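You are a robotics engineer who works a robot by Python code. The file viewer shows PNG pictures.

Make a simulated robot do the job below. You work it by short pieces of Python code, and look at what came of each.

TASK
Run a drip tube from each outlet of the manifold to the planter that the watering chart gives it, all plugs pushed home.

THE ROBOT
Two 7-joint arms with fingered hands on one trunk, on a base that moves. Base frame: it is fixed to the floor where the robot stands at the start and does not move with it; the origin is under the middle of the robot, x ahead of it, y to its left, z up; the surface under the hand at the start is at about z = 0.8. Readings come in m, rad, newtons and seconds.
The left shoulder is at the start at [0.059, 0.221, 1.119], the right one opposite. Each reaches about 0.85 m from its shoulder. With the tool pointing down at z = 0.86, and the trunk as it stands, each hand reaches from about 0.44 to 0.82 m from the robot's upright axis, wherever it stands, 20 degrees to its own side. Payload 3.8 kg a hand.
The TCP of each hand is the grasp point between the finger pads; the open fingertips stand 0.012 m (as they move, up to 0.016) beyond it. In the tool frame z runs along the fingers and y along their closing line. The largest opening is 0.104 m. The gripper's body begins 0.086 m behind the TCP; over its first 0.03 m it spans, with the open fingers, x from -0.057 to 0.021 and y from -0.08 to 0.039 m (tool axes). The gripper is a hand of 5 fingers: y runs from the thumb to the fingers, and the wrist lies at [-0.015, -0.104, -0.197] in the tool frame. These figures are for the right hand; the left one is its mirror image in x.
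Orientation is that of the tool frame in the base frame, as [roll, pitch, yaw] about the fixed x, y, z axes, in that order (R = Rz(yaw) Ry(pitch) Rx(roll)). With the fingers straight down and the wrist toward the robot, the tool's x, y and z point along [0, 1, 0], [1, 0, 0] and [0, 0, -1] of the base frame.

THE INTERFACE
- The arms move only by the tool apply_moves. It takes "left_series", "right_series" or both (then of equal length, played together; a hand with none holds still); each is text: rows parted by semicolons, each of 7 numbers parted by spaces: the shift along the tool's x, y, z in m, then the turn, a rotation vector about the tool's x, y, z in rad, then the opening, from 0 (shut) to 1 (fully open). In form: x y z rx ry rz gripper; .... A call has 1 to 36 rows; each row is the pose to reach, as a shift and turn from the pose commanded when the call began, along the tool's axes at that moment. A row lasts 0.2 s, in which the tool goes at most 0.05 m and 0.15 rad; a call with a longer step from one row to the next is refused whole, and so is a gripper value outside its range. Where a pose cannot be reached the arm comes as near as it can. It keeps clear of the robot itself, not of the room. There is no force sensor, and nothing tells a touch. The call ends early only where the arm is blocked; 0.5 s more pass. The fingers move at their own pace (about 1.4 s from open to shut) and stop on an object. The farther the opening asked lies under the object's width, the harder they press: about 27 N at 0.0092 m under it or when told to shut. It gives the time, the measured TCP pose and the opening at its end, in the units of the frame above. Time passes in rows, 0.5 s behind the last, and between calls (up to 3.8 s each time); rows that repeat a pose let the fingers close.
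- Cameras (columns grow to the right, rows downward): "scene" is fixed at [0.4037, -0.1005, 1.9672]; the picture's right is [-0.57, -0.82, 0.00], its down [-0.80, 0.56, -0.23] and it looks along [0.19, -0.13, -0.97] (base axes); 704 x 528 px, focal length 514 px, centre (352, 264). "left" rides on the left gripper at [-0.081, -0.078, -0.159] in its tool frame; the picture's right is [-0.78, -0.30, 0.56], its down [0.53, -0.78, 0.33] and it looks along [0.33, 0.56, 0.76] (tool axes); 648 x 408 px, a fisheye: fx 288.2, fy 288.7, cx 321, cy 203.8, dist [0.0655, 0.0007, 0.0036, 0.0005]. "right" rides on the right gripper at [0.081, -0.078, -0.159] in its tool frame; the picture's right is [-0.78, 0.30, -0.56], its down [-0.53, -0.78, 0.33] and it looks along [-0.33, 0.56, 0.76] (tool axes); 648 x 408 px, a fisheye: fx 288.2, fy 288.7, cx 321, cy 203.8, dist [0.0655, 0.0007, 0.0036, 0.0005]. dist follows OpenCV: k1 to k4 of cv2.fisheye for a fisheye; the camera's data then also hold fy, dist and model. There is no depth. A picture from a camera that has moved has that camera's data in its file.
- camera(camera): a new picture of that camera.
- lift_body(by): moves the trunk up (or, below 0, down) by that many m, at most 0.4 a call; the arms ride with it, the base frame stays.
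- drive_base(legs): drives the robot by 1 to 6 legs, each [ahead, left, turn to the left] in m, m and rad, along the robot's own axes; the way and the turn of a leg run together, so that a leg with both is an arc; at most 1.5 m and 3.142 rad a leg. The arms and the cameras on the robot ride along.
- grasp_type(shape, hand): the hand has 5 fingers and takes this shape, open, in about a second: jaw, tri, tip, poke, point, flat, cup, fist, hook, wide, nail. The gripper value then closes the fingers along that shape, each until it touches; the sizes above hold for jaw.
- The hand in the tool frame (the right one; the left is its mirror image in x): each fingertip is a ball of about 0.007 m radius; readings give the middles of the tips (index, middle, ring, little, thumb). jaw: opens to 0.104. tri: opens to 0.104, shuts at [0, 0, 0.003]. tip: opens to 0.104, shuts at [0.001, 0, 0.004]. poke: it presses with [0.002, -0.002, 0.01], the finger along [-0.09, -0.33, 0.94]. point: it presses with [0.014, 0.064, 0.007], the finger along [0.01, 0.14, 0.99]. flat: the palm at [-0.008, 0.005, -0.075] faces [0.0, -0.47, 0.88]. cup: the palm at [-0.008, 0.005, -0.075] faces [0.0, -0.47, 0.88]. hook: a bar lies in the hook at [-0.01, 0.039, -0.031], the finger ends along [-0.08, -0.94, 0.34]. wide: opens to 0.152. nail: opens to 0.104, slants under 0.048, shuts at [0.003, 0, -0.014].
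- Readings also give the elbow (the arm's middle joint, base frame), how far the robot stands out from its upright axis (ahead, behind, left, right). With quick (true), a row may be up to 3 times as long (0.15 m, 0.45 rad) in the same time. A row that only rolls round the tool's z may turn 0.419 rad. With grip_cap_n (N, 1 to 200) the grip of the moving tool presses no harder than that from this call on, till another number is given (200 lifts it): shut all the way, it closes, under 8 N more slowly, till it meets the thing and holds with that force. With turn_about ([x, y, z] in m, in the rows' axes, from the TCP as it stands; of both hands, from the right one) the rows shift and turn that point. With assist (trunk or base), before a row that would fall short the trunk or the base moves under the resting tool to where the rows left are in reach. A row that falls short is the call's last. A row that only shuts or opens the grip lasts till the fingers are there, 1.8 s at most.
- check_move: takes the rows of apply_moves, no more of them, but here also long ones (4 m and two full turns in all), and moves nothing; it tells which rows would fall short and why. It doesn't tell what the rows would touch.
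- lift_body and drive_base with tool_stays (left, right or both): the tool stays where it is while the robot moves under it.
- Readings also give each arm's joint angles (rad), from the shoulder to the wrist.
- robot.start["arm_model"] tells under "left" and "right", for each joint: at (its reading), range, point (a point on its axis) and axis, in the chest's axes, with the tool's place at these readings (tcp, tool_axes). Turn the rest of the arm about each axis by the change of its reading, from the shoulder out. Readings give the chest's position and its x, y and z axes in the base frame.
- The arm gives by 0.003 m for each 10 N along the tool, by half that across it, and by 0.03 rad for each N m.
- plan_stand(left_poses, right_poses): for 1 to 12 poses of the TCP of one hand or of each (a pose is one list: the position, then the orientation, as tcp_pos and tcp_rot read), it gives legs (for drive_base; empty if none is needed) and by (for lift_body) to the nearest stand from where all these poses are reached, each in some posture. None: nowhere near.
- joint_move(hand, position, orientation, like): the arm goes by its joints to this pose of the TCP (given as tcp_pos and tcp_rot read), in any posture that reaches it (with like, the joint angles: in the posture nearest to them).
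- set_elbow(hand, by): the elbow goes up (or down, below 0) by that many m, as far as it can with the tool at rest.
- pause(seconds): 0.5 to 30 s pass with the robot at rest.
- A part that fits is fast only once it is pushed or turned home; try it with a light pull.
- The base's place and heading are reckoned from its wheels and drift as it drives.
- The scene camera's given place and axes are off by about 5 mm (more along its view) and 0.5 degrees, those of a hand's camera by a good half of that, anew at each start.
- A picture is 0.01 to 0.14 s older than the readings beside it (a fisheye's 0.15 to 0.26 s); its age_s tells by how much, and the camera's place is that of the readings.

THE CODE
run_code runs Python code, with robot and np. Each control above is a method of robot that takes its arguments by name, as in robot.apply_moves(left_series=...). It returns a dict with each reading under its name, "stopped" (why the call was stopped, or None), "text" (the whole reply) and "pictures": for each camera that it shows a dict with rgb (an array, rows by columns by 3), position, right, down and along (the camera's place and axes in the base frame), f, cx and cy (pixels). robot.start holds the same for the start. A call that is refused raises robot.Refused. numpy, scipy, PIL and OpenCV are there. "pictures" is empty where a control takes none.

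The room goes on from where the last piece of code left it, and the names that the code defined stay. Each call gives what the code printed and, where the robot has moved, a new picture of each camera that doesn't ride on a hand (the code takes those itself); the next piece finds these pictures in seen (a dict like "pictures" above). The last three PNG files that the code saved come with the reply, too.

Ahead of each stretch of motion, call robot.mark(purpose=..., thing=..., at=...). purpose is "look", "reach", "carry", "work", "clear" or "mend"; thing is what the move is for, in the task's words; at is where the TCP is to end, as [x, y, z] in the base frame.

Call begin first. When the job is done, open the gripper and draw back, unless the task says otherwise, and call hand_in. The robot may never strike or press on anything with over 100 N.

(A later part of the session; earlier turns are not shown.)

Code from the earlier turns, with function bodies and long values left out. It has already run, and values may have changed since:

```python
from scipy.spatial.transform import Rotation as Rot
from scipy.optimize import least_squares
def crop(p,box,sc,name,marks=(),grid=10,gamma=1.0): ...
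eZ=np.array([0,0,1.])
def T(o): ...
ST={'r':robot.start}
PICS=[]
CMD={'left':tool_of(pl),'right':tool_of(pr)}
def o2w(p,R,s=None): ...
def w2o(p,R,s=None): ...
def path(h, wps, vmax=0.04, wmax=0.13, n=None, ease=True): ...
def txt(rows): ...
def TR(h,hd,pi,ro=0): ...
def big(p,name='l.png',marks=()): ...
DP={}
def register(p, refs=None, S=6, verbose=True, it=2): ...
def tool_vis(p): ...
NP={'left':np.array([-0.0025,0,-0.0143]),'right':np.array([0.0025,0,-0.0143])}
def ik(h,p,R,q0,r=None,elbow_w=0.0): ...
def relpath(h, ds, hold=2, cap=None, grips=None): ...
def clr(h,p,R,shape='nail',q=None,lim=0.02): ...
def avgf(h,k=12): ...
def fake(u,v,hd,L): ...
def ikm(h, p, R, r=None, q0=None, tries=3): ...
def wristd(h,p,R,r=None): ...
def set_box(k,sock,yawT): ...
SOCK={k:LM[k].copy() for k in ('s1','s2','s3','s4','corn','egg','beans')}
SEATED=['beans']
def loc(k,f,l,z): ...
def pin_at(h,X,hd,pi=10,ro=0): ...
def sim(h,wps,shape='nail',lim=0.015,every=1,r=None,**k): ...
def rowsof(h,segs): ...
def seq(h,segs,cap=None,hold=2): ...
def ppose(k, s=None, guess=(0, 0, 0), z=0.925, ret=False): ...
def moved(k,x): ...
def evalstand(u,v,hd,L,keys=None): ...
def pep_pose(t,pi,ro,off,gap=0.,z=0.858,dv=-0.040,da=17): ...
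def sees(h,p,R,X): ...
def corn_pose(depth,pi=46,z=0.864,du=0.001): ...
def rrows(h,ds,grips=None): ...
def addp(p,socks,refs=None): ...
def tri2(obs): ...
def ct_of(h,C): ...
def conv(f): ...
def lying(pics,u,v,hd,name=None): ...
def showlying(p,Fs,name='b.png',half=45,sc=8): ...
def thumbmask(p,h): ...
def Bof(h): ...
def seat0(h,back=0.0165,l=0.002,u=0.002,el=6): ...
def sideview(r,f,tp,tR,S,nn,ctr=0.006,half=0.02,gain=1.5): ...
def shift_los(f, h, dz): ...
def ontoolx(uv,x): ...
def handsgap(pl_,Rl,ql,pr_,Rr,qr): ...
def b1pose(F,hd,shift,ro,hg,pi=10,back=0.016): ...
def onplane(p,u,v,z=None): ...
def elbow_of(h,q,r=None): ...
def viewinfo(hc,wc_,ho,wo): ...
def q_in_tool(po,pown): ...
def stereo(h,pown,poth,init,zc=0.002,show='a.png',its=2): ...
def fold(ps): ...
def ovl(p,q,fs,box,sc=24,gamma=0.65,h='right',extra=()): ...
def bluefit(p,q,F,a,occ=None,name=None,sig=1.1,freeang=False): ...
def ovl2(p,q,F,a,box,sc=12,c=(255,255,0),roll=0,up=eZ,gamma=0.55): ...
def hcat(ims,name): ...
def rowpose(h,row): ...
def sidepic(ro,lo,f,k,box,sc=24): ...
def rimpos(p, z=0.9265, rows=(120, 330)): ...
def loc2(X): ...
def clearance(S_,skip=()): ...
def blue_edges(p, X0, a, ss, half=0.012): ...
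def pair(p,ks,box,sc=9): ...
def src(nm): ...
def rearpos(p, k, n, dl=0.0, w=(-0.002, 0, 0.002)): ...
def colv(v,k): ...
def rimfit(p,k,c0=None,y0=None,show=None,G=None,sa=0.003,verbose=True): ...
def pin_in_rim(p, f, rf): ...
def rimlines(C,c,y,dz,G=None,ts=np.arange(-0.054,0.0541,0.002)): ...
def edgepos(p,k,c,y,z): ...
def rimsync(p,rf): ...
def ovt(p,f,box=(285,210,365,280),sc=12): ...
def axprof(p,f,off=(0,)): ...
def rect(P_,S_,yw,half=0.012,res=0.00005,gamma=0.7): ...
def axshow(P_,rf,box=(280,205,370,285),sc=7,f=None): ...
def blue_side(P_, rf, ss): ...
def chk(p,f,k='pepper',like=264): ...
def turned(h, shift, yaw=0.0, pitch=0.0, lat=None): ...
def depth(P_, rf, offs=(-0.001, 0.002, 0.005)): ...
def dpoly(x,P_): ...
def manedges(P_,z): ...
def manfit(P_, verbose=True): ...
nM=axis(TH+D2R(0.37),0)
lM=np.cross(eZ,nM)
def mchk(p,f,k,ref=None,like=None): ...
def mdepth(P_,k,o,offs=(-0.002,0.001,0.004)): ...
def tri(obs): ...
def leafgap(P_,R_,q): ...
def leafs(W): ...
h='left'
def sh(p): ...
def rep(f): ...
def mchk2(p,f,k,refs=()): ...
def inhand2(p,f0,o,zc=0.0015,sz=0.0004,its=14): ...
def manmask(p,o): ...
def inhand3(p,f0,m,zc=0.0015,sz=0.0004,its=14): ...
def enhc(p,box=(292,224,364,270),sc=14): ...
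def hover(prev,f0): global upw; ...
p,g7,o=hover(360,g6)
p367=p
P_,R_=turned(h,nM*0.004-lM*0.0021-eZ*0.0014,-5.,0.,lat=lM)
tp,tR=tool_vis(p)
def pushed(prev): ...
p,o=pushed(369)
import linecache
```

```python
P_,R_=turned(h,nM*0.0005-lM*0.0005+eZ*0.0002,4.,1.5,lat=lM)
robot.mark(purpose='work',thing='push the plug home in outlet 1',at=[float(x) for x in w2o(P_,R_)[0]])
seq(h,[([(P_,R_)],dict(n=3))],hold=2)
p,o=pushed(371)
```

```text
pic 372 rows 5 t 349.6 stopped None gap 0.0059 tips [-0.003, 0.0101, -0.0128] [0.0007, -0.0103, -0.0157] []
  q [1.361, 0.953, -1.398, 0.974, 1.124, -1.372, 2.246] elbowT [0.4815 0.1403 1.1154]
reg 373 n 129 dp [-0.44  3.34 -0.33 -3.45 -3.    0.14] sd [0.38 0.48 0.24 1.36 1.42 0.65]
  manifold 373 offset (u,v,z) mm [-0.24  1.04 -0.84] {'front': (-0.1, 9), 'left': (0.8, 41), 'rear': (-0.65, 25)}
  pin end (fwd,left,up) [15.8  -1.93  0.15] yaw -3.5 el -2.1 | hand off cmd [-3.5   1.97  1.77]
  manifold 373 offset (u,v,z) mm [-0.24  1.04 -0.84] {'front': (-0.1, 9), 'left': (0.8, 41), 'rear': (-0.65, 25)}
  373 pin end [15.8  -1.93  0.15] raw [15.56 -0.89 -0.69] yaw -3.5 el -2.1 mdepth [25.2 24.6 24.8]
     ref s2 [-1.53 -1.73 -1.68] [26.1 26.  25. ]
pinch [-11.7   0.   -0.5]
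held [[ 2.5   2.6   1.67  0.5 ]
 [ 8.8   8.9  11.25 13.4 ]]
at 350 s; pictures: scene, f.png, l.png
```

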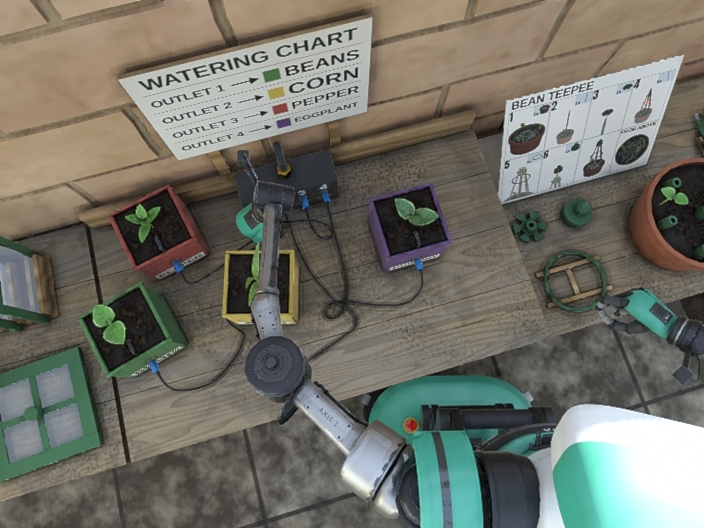

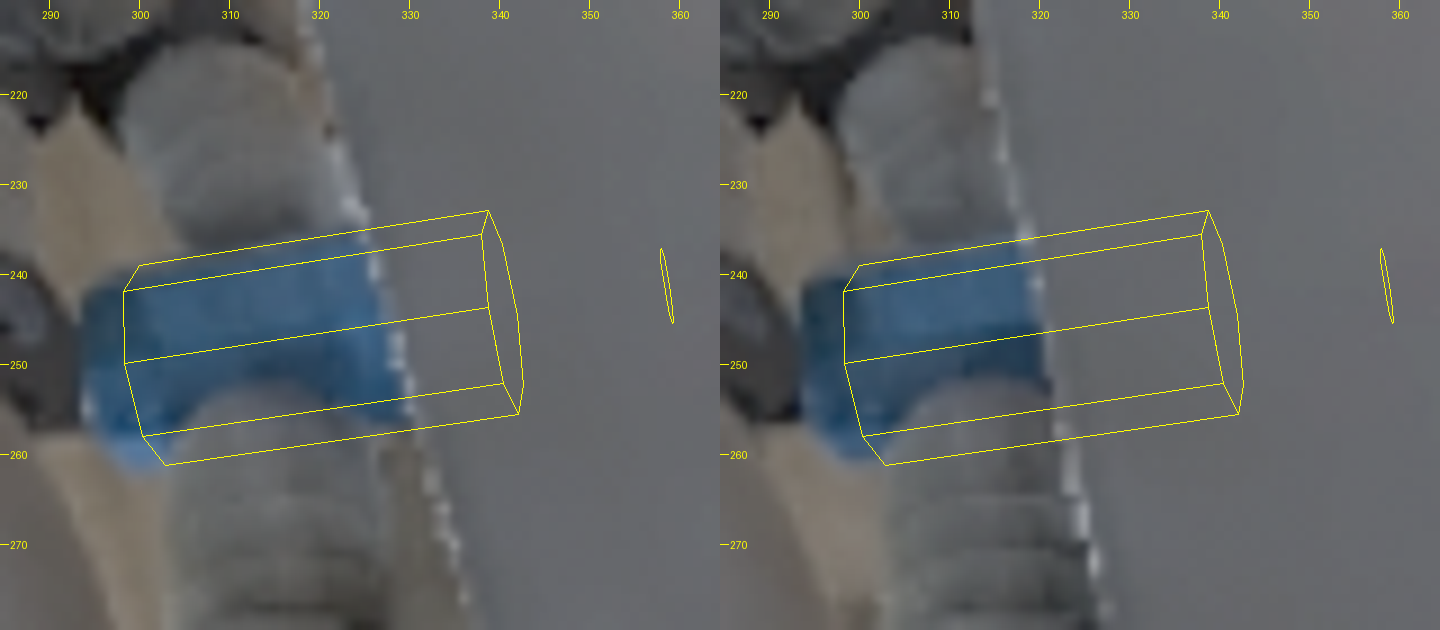

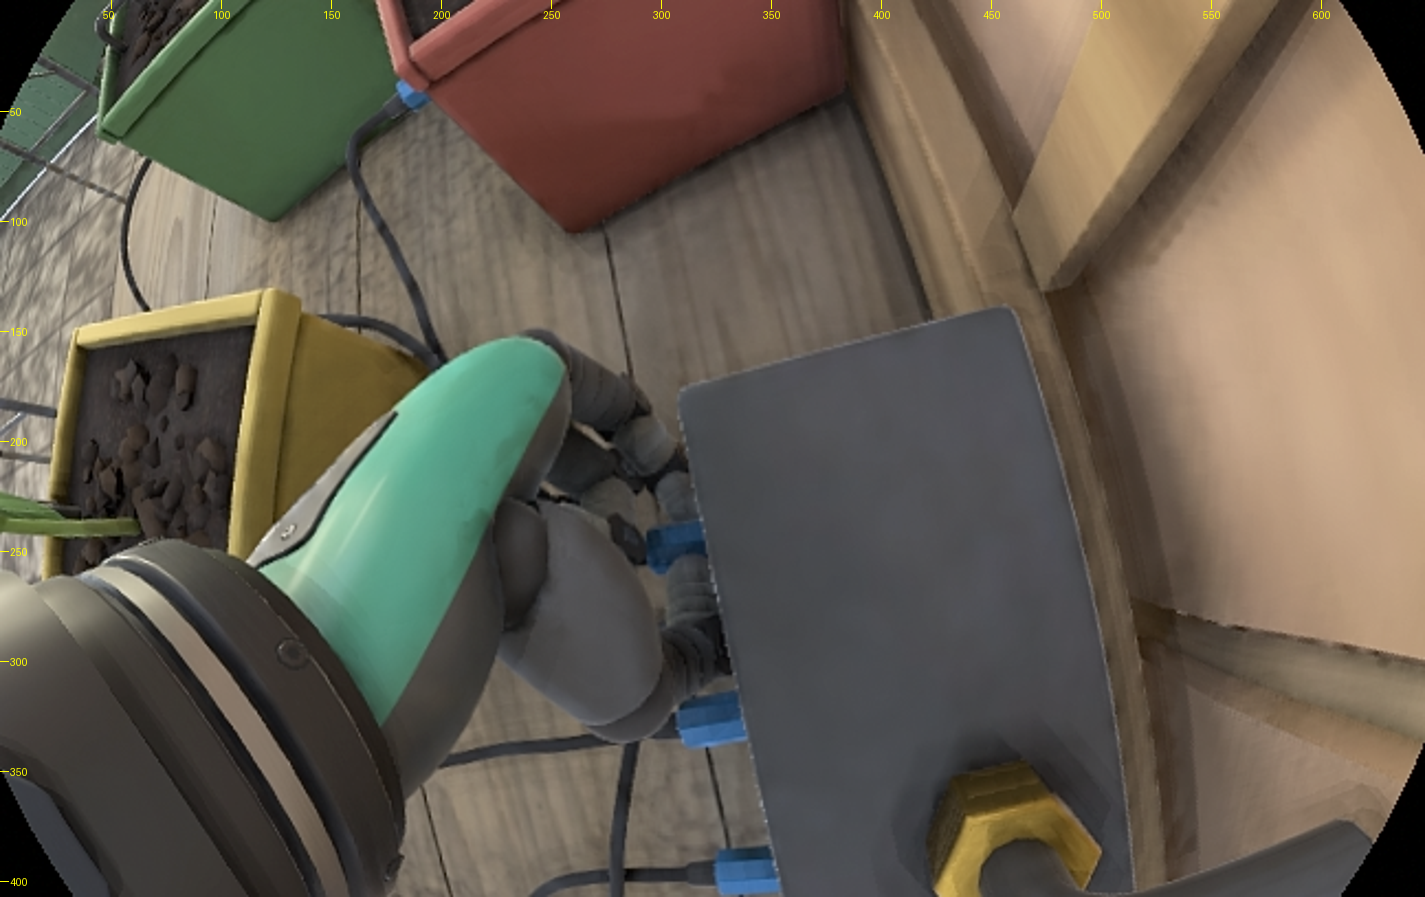

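```python
p373=p
robot.mark(purpose='work',thing='light pull on the plug in outlet 1',at=[float(x) for x in w2o(o2w(*CMD[h])[0]-nM*0.011,np.eye(3))[0]])
relpath(h,[-nM*0.005+lM*0.0027,-nM*0.011+lM*0.0043],hold=2)
p,o=pushed(373)
```

```text
pic 374 rows 4 t 350.6 stopped None gap 0.0059 tips [-0.003, 0.0101, -0.0128] [-0.0007, -0.0123, -0.0154] []
  q [1.354, 0.986, -1.391, 1.028, 1.124, -1.377, 2.257] elbowT [0.4769 0.15   1.1183]
reg 375 n 130 dp [ 0.41  3.39 -1.61 -2.91 -1.87 -0.22] sd [0.38 0.49 0.24 1.37 1.41 0.65]
  manifold 375 offset (u,v,z) mm [-0.04  1.3  -0.89] {'front': (-0.3, 14), 'left': (1.05, 41), 'rear': (-0.5, 25)}
  pin end (fwd,left,up) [12.31 -2.34  1.23] yaw -3.9 el -2.1 | hand off cmd [ 3.99 -2.61  2.86]
  manifold 375 offset (u,v,z) mm [-0.04  1.3  -0.89] {'front': (-0.3, 14), 'left': (1.05, 41), 'rear': (-0.5, 25)}
  375 pin end [12.31 -2.34  1.23] raw [12.27 -1.04  0.34] yaw -3.9 el -2.1 mdepth [26.3 26.2 26.3]
     ref s2 [-1.23 -1.45 -1.83] [26.3 25.8 25.4]
pinch [-15.2  -0.2   0.5]
held [[ 1.92  2.32  1.92  0.52]
 [ 9.35  8.85  9.55 12.35]]
at 351 s; pictures: scene, f.png, l.png
```

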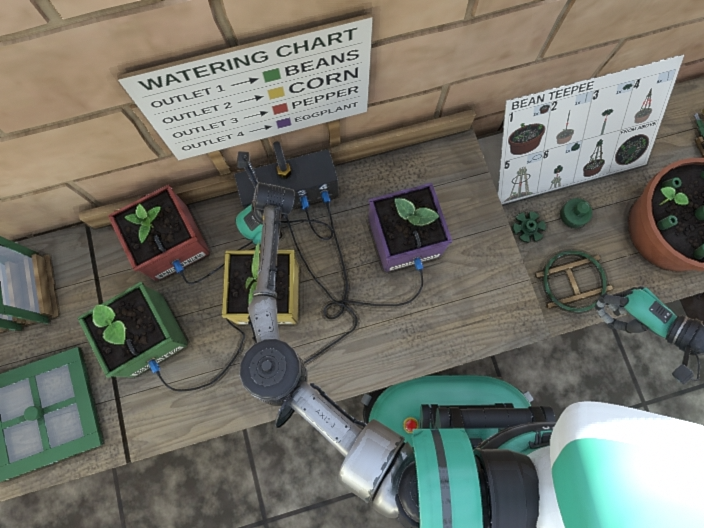

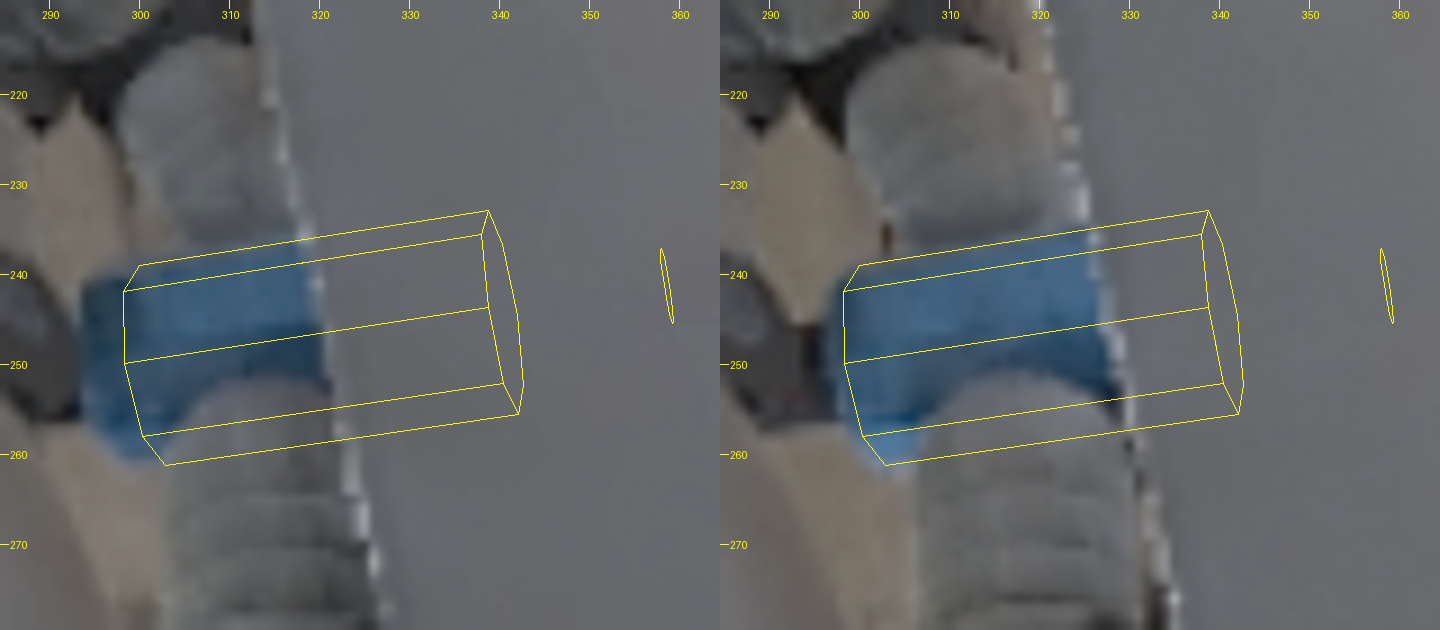

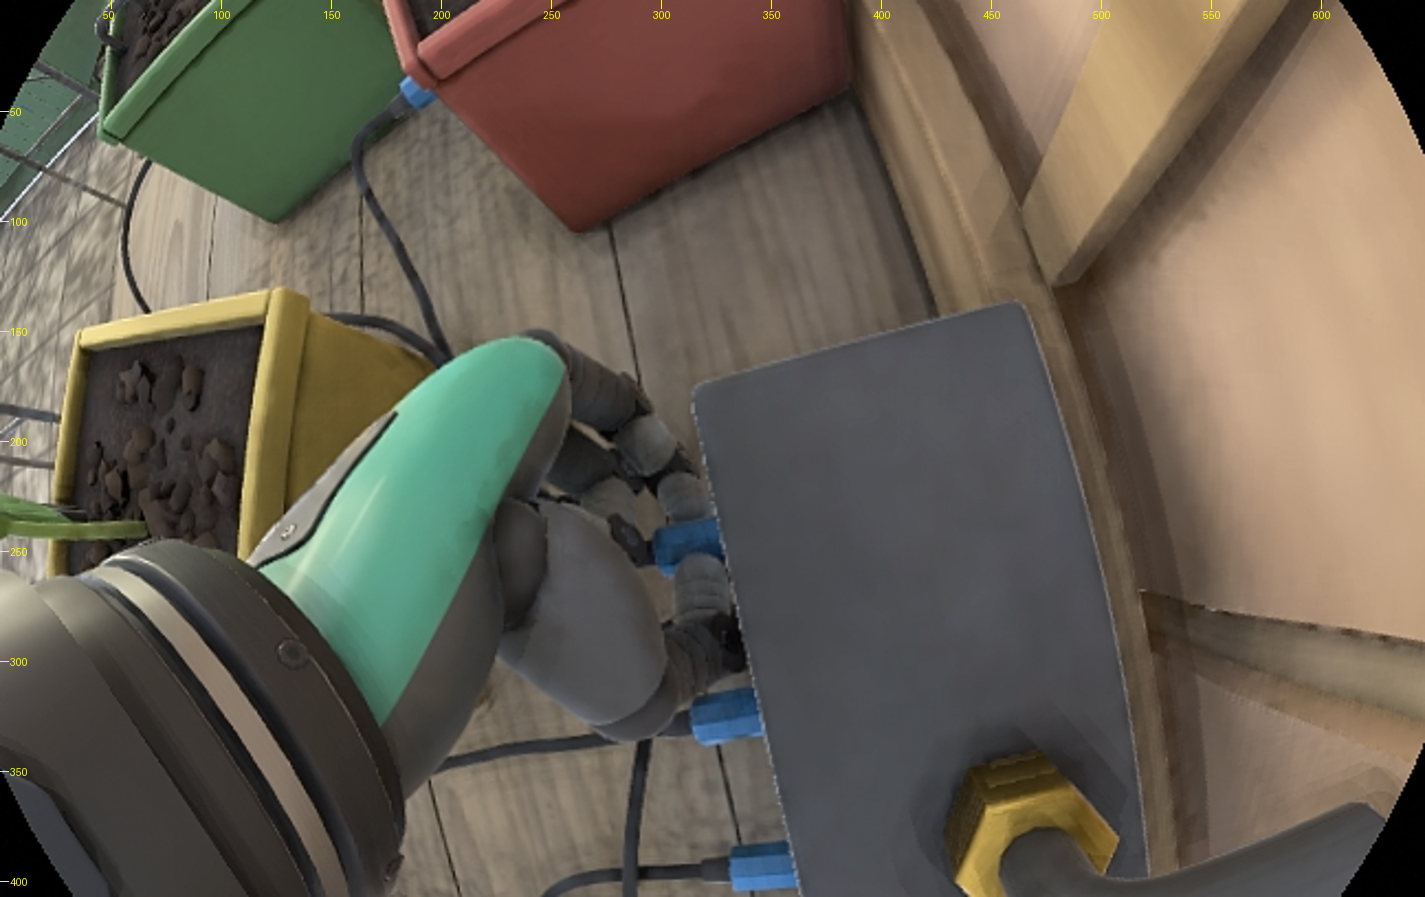

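```python
p375=p
robot.mark(purpose='work',thing='press the plug home in outlet 1',at=[float(x) for x in w2o(o2w(*CMD[h])[0]+nM*0.012,np.eye(3))[0]])
relpath(h,[nM*0.005-lM*0.0008,nM*0.0095-lM*0.0022,nM*0.0125-lM*0.0033],hold=2)
p,o=pushed(375)
print(mdepth(p,'s1',o,offs=(-0.005,-0.004,-0.003)),mdepth(p373,'s1',manfit(p373,False),offs=(-0.005,-0.004,-0.003)),mdepth(p375,'s1',manfit(p375,False),offs=(-0.005,-0.004,-0.003)))
```

```text
pic 376 rows 5 t 351.7 stopped None gap 0.0059 tips [-0.0035, 0.0098, -0.0128] [0.0002, -0.0112, -0.0156] []
  q [1.358, 0.946, -1.388, 0.965, 1.119, -1.377, 2.239] elbowT [0.4818 0.1388 1.1156]
reg 377 n 128 dp [-0.04  2.77 -0.63 -3.74 -0.75  1.53] sd [0.38 0.48 0.24 1.34 1.41 0.62]
  manifold 377 offset (u,v,z) mm [-0.22  0.77 -1.09] {'front': (-0.23, 8), 'left': (0.45, 41), 'rear': (-0.75, 25)}
  pin end (fwd,left,up) [15.58 -1.83  0.65] yaw -3.6 el -2.3 | hand off cmd [-5.29  1.14  2.37]
  manifold 377 offset (u,v,z) mm [-0.22  0.77 -1.09] {'front': (-0.23, 8), 'left': (0.45, 41), 'rear': (-0.75, 25)}
  377 pin end [15.58 -1.83  0.65] raw [15.36 -1.06 -0.44] yaw -3.6 el -2.3 mdepth [25.3 25.1 25.2]
     ref s2 [-1.3  -1.53 -1.53] [26.1 25.9 25.3]
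pinch [-11.9   0.2   0.1]
held [[ 2.65  2.65  1.85  0.65]
 [ 8.9   8.8  11.2  13.5 ]]
[24.6 24.8 25. ] [24.7 24.8 25. ] [26.1 26.2 26.2]
at 352 s; pictures: scene, f.png, l.png
```

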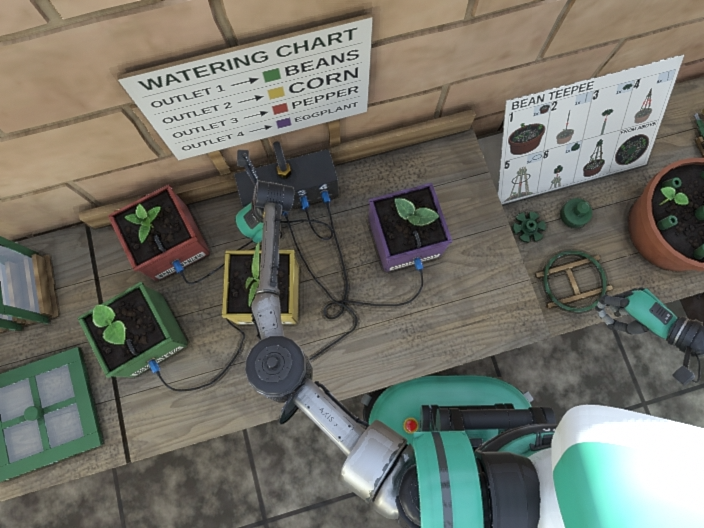

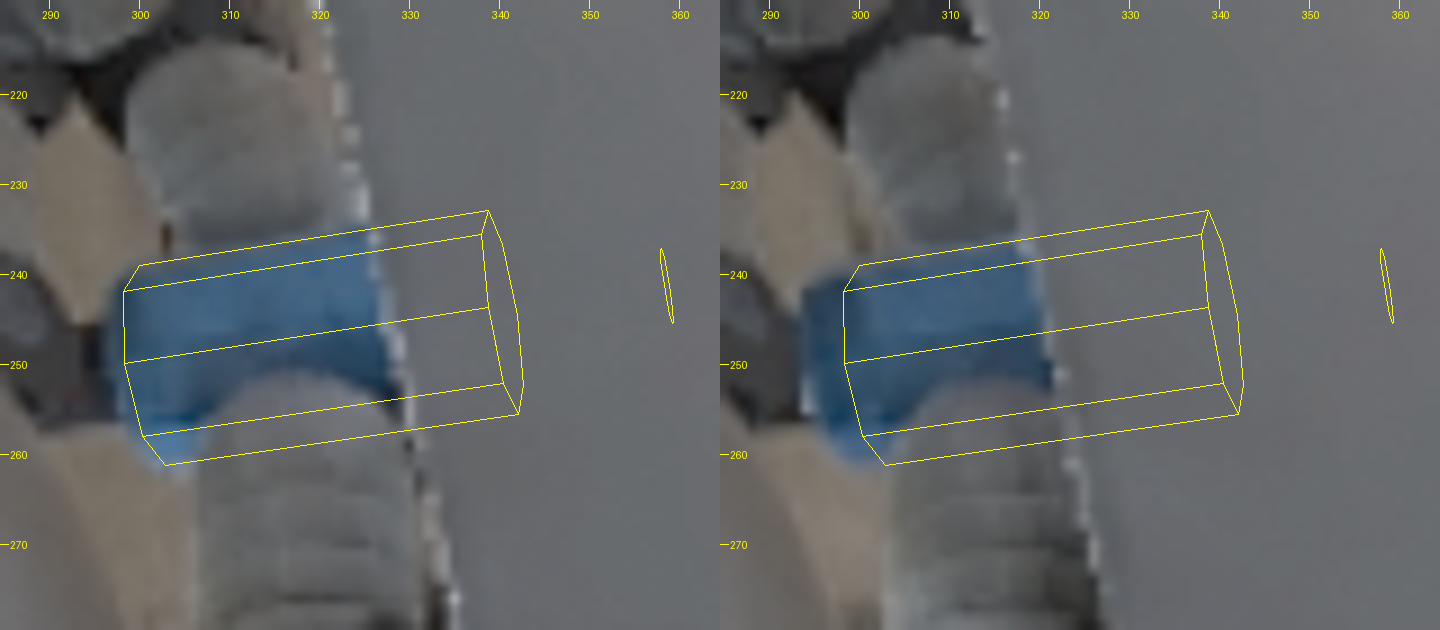

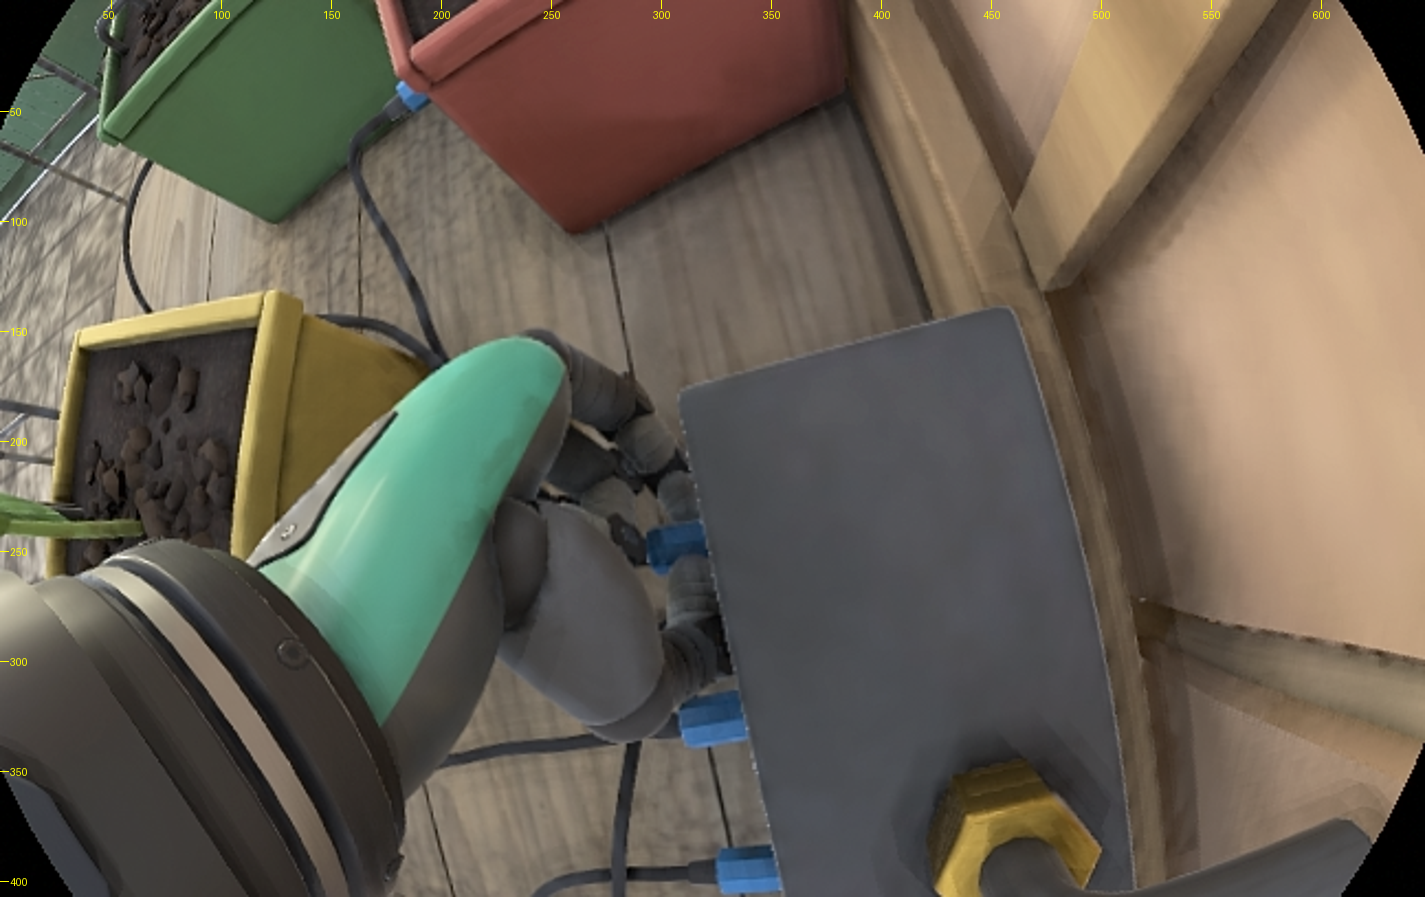

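```python
p377=p
robot.mark(purpose='clear',thing='let go of the plug in outlet 1',at=[float(x) for x in w2o(o2w(*CMD[h])[0]-nM*0.0055,np.eye(3))[0]])
d=-nM*0.0055+lM*0.003
relpath(h,[d,d],hold=1,grips=[0.0,0.22])
SEATED.append('s1')
p,o=pushed(377);p379=p
print(mdepth(p,'s1',o,offs=(-0.005,-0.004,-0.003)),mdepth(p,'s3',o))
```

```text
pic 378 rows 3 t 353.4 stopped None gap 0.0242 tips [-0.0026, 0.0196, -0.0147] [-0.0026, -0.0205, -0.0155] []
  q [1.356, 0.96, -1.384, 0.988, 1.117, -1.377, 2.243] elbowT [0.4781 0.1429 1.1143]
reg 379 n 129 dp [ 0.15  3.34 -0.83 -4.09 -0.67  1.64] sd [0.39 0.49 0.24 1.37 1.42 0.64]
  manifold 379 offset (u,v,z) mm [-0.18  0.83 -0.95] {'front': (-0.2, 10), 'left': (0.55, 41), 'rear': (-0.65, 25)}
  pin end (fwd,left,up) [15.36 -2.92  2.11] yaw -3.9 el -2.1 | hand off cmd [ 0.04 -2.86  3.73]
  manifold 379 offset (u,v,z) mm [-0.18  0.83 -0.95] {'front': (-0.2, 10), 'left': (0.55, 41), 'rear': (-0.65, 25)}
  379 pin end [15.36 -2.92  2.11] raw [15.19 -2.09  1.15] yaw -3.9 el -2.1 mdepth [24.8 21.2 21. ]
     ref s2 [-5.63 -5.88 -5.5 ] [26.  26.3 24.8]
pinch [-12.1  -0.8   1.4]
held [[ 0.55  0.67  0.65  0.57]
 [13.1  12.85 13.2  13.25]]
[24.1 24.5 24.9] [25.  25.  24.9]
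at 353 s; pictures: scene, f.png, l.png
```

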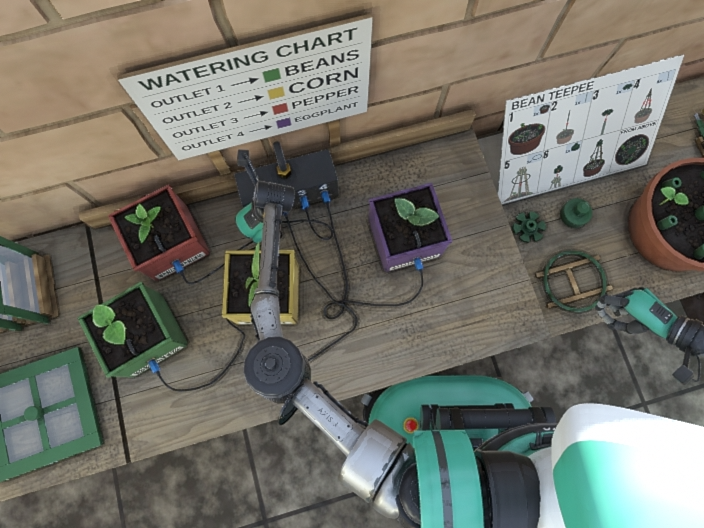

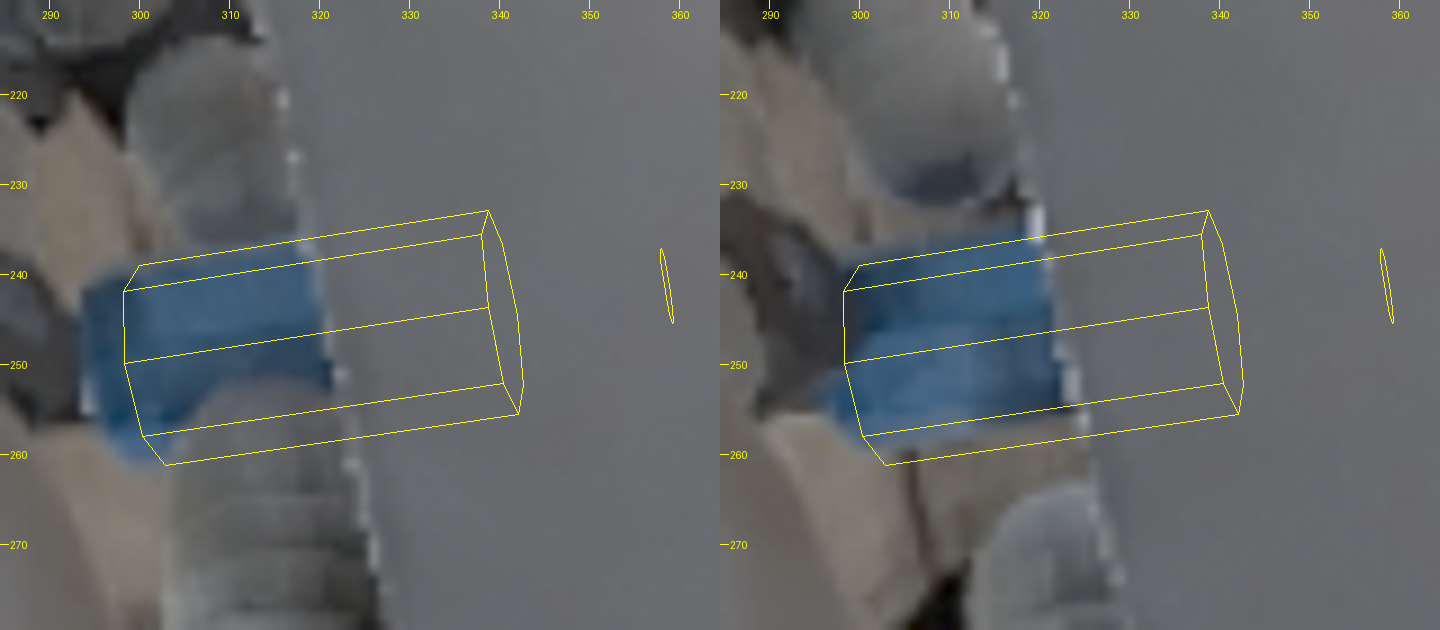

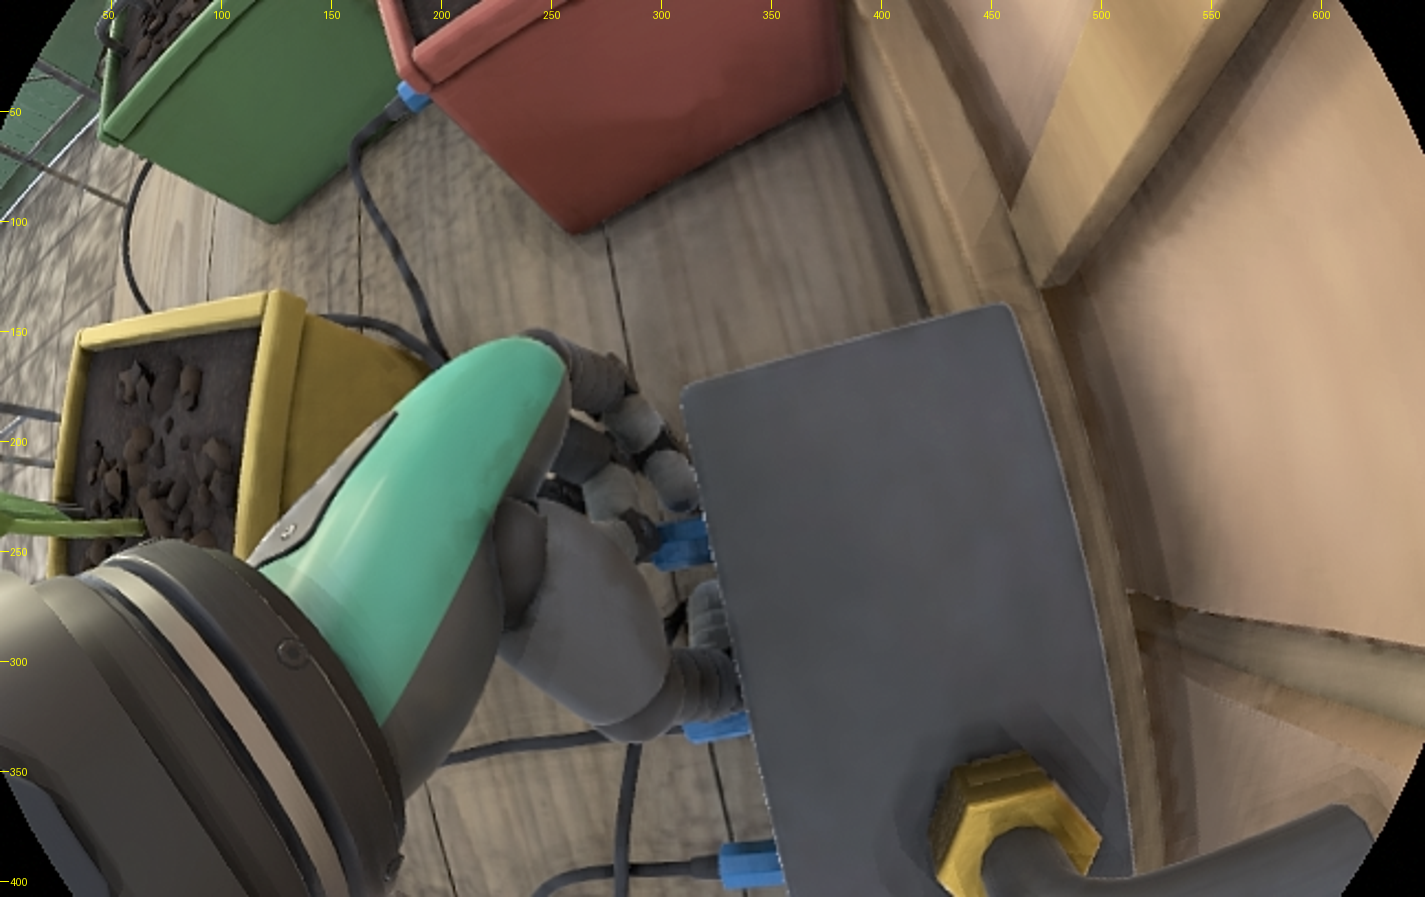

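```python
pc,Rc=o2w(*CMD[h]);tp,tR=tool_vis(p379);B3=np.stack([nM,lM,eZ])
print('cmd pinch',np.round(B3@(pc+Rc@NP[h]-SOCK['s1'])*1000,1))
def hpr(R):
    r=least_squares(lambda x:Rot.from_matrix(TR(h,*x).T@R).as_rotvec(),[5,8,15]);return np.round(r.x,1)
print('now',hpr(Rc),'319',hpr(tool_vis(PICS[319])[1]))
print([ (j['range']) for j in robot.start['arm_model']['left']['joints']] if isinstance(robot.start['arm_model']['left'],dict) and 'joints' in robot.start['arm_model']['left'] else robot.start['arm_model']['left'].keys())
q0=np.array(ST['r']['left_joint angles'])
FS=np.array([[-0.003,0.0102,-0.0135,0.007],[-0.003,0.02,-0.014,0.008],[-0.003,0.036,-0.024,0.0095],[-0.004,0.042,-0.031,0.01],[-0.005,0.048,-0.038,0.011],[-0.002,-0.012,-0.0156,0.007],[-0.002,-0.022,-0.016,0.008],[-0.002,-0.034,-0.017,0.010],[0.0,-0.039,-0.028,0.011],[0.003,-0.043,-0.04,0.013]])
def nb(P_,R_,op=0.):
    X=FS[:,:3].copy();X[:,1]+=np.sign(X[:,1])*op;W=P_+X@R_.T;out={}
    for k in ('s1','s3'):
        e=(W-SOCK[k])@B3.T;rad=np.hypot(e[:,1],e[:,2]);d=[]
        for a0,a1,r in ((0,-0.025,0.0072),(-0.025,-0.035,0.0045),(-0.035,-0.06,0.0028)):
            ax=np.maximum(np.maximum(e[:,0]-a0,a1-e[:,0]),0);d.append(np.hypot(ax,np.maximum(rad-r,0))-FS[:,3])
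        out[k]=round(float(np.min(d))*1000,1)
    return out
for hd in (0,6):
  for ro in (0,4,8):
    for pi in (7,10):
        X=SOCK['s2']-nM*0.034+eZ*0.0015;R_=TR(h,hd,pi,ro);P_=X-R_@NP[h];q,er=ik(h,P_,R_,q0)
        print(hd,pi,ro,np.round(q,2),round(er,2),nb(P_,R_),nb(P_,R_,0.004),nb(P_+nM*0.005,R_),{k:v for k,v in clr(h,P_,R_,'nail',q,0.012).items() if 'plug' not in k},leafgap(P_,R_,q))
```

```text
cmd pinch [-12.3   2.2  -2.4]
now [12.4 13.3 22.1] 319 [ 4.6  5.9 21.9]
dict_keys(['at', 'range', 'point', 'axis', 'slides', 'tcp', 'tool_axes'])
0 7 0 [ 1.42  0.84 -1.55  1.13  0.89 -1.61  2.23] 0.0 {'s1': 3.9, 's3': 1.8} {'s1': 1.0, 's3': -2.0} {'s1': 2.1, 's3': 0.4} {} (56, 23)
0 10 0 [ 1.41  0.87 -1.55  1.19  0.86 -1.59  2.28] 0.0 {'s1': 3.8, 's3': 1.8} {'s1': 0.9, 's3': -2.0} {'s1': 2.3, 's3': 0.4} {} (57, 23)
0 7 4 [ 1.41  0.87 -1.52  1.14  0.93 -1.58  2.21] 0.0 {'s1': 1.9, 's3': 2.8} {'s1': -1.4, 's3': -0.7} {'s1': 0.4, 's3': 1.3} {} (55, 23)
0 10 4 [ 1.4   0.9  -1.52  1.2   0.9  -1.56  2.27] 0.0 {'s1': 1.9, 's3': 2.8} {'s1': -1.5, 's3': -0.7} {'s1': 0.6, 's3': 1.3} {} (56, 23)
0 7 8 [ 1.4   0.9  -1.49  1.15  0.98 -1.55  2.19] 0.0 {'s1': -0.8, 's3': 4.2} {'s1': -3.5, 's3': 1.2} {'s1': -2.1, 's3': 2.5} {} (51, 25)
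0 10 8 [ 1.39  0.93 -1.49  1.21  0.95 -1.52  2.25] 0.0 {'s1': -0.8, 's3': 4.2} {'s1': -3.5, 's3': 1.1} {'s1': -1.6, 's3': 2.5} {} (48, 25)
6 7 0 [ 1.42  0.79 -1.55  1.05  0.91 -1.65  2.28] 0.0 {'s1': 4.5, 's3': 1.2} {'s1': 1.8, 's3': -2.0} {'s1': 4.1, 's3': -0.7} {} (58, 23)
6 10 0 [ 1.41  0.82 -1.55  1.11  0.88 -1.64  2.34] 0.0 {'s1': 4.6, 's3': 1.2} {'s1': 2.0, 's3': -1.9} {'s1': 4.1, 's3': -0.7} {} (57, 23)
6 7 4 [ 1.42  0.83 -1.52  1.07  0.95 -1.62  2.27] 0.0 {'s1': 2.6, 's3': 2.0} {'s1': -0.4, 's3': -1.0} {'s1': 2.1, 's3': 0.3} {} (55, 23)
6 10 4 [ 1.4   0.86 -1.52  1.13  0.92 -1.6   2.33] 0.0 {'s1': 2.8, 's3': 2.1} {'s1': -0.2, 's3': -0.9} {'s1': 2.1, 's3': 0.3} {} (55, 23)
6 7 8 [ 1.41  0.86 -1.49  1.09  0.99 -1.59  2.26] 0.0 {'s1': 0.1, 's3': 3.2} {'s1': -2.1, 's3': 0.4} {'s1': -0.7, 's3': 1.7} {} (54, 23)
6 10 8 [ 1.39  0.89 -1.49  1.15  0.97 -1.57  2.32] 0.0 {'s1': 0.5, 's3': 3.3} {'s1': -1.8, 's3': 0.5} {'s1': -0.7, 's3': 1.6} {} (54, 25)
at 353 s; pictures: none, as the robot has not moved
```

```python
print(robot.start['arm_model']['left']['range'])
pc,Rc=o2w(*CMD[h])
R2_=TR(h,4,10,5);X=SOCK['s2']-nM*0.034+lM*0.0013+eZ*0.028
W=[(pc-nM*0.006+eZ*0.011,Rc,0.22),(pc-nM*0.014+eZ*0.031-lM*0.004,Rc,0.2),(X-R2_@NP[h],R2_,0.125)]
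sim(h,W,vmax=0.03);leafs(W)
rows,(PP,RR)=path(h,W,vmax=0.03)
for p_,R_ in zip(PP,RR):
    pw,Rw=o2w(p_,R_);print(nb(pw,Rw,0.008),end=' ')
Wd=W+[(X-eZ*0.028-R2_@NP[h],R2_,0.125),(X-eZ*0.028+nM*0.012-R2_@NP[h],R2_,0.125)]
print();print(robot.check_move(left_series=txt(path(h,Wd,vmax=0.03)[0]))['text'][:300])
```

```text
[[-1.15192, 2.96706], [-0.40143, 2.56563], [-2.56563, 2.56563], [0.03491, 2.51327], [-2.86234, 2.86234], [-2.00713, 2.00713], [-3.00197, 3.00197]]
rows 5 every row is in reach
0 [0.837 0.131 0.87 ] [ 1.36  1.02 -1.38  1.09  1.13 -1.41  2.28] 0.0 {'corn': (13.1, 13), 'corn_plant': (-3.2, 28), 'manifold': (3.9, 4), 'plug_s1': (4.4, 0)}
1 [0.829 0.125 0.885] [ 1.39  1.04 -1.38  1.17  1.11 -1.46  2.3 ] 0.0 {'corn': (8.8, 13), 'corn_plant': (9.8, 13), 'manifold': (12.8, 4), 'plug_s1': (9.1, 0)}
2 [0.826 0.112 0.885] [ 1.41  1.01 -1.42  1.19  1.03 -1.53  2.3 ] 0.0 {'corn': (11.9, 13), 'corn_plant': (12.5, 13), 'plug_s1': (7.6, 0)}
3 [0.824 0.095 0.885] [ 1.42  0.95 -1.46  1.2   0.97 -1.59  2.29] 0.0 {'plug_s1': (13.0, 0)}
4 [0.823 0.081 0.884] [ 1.44  0.91 -1.49  1.2   0.93 -1.63  2.29] 0.0 {}
[10, 18, 29, 44, 57]
{'s1': 5.3, 's3': 54.7} {'s1': 11.5, 's3': 55.8} {'s1': 11.5, 's3': 42.4} {'s1': 12.7, 's3': 28.2} {'s1': 19.6, 's3': 19.2} 
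every row is in reach
left fingertips at the last pose, as now bent (base frame): [[0.823, -0.177, 0.855], [0.802, -0.193, 0.887], [0.785, -0.191, 0.892], [0.773, -0.189, 0.897], [0.813, -0.215, 0.859]]
at 353 s; pictures: scene
```

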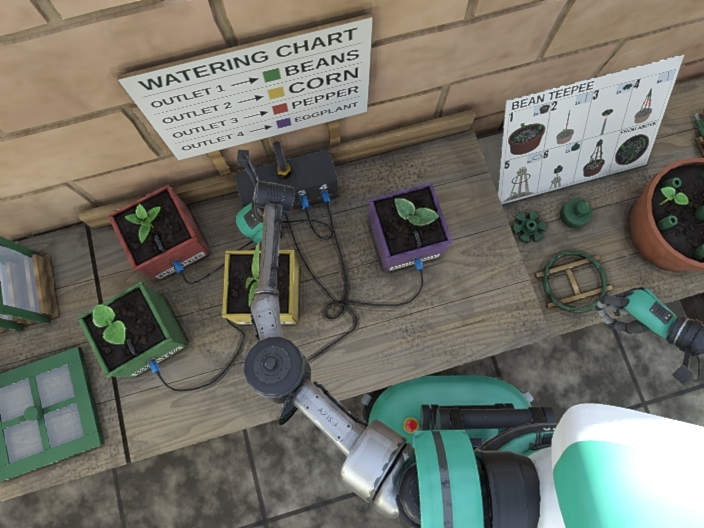

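```python
W[1]=(W[1][0],W[1][1],0.22)
robot.mark(purpose='reach',thing='plug in outlet 2, to press it again',at=[float(x) for x in w2o(W[-1][0],R2_)[0]])
seq(h,[(W,dict(vmax=0.025))],hold=2)
p=avgf(h,12);DP[p['id']]=DP[379].copy();register(p,S=6);register(p,S=4);o=manfit(p);p381=p
tp,tR=tool_vis(p);cp,cR=o2w(*CMD[h]);print('pinch',np.round(B3@(tp+tR@NP[h]-SOCK['s2']-o)*1000,1),'off',np.round(B3@(tp-o-cp)*1000,1))
for k in ('s1','s2','s3','s4'):
    try: print(k,mdepth(p,k,o),blue_edges(p,SOCK[k]+o,nM,[-0.017,-0.02,-0.023])[:,0])
    except Exception as e: print(k,'unseen')
big(p,'l.png');crop(p,(230,130,450,400),4,'f.png',grid=20,gamma=0.7)
```

```text
pic 380 rows 7 t 355.2 stopped None gap 0.0132 tips [-0.0033, 0.0128, -0.0139] [-0.0016, -0.0145, -0.0151] []
  q [1.449, 0.904, -1.511, 1.199, 0.935, -1.632, 2.292] elbowT [0.4912 0.1293 1.1262]
reg 381 n 108 dp [-0.57  2.78 -1.85 -1.82  0.63  0.37] sd [0.51 0.49 0.28 1.22 1.56 0.93]
reg 381 n 109 dp [-0.56  2.78 -1.85 -1.82  0.61  0.36] sd [0.51 0.49 0.28 1.21 1.56 0.93]
  manifold 381 offset (u,v,z) mm [-0.41  1.3  -0.16] {'front': (0.35, 27), 'left': (1.15, 39), 'rear': (-0.5, 35)}
pinch [-35.6  -2.   29.1] off [-1.6 -3.2  1. ]
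s1 [25.  24.9 25.1] [1.9  2.07 1.92]
s2 [25.7 25.8 25.7] [-0.88 -0.8  -0.35]
s3 [24.9 24.7 24.8] [ 0.05 -0.05  0.05]
s4 [24.9 24.7 24.6] [-0.23 -0.2  -0.13]
at 355 s; pictures: scene, l.png, f.png
```

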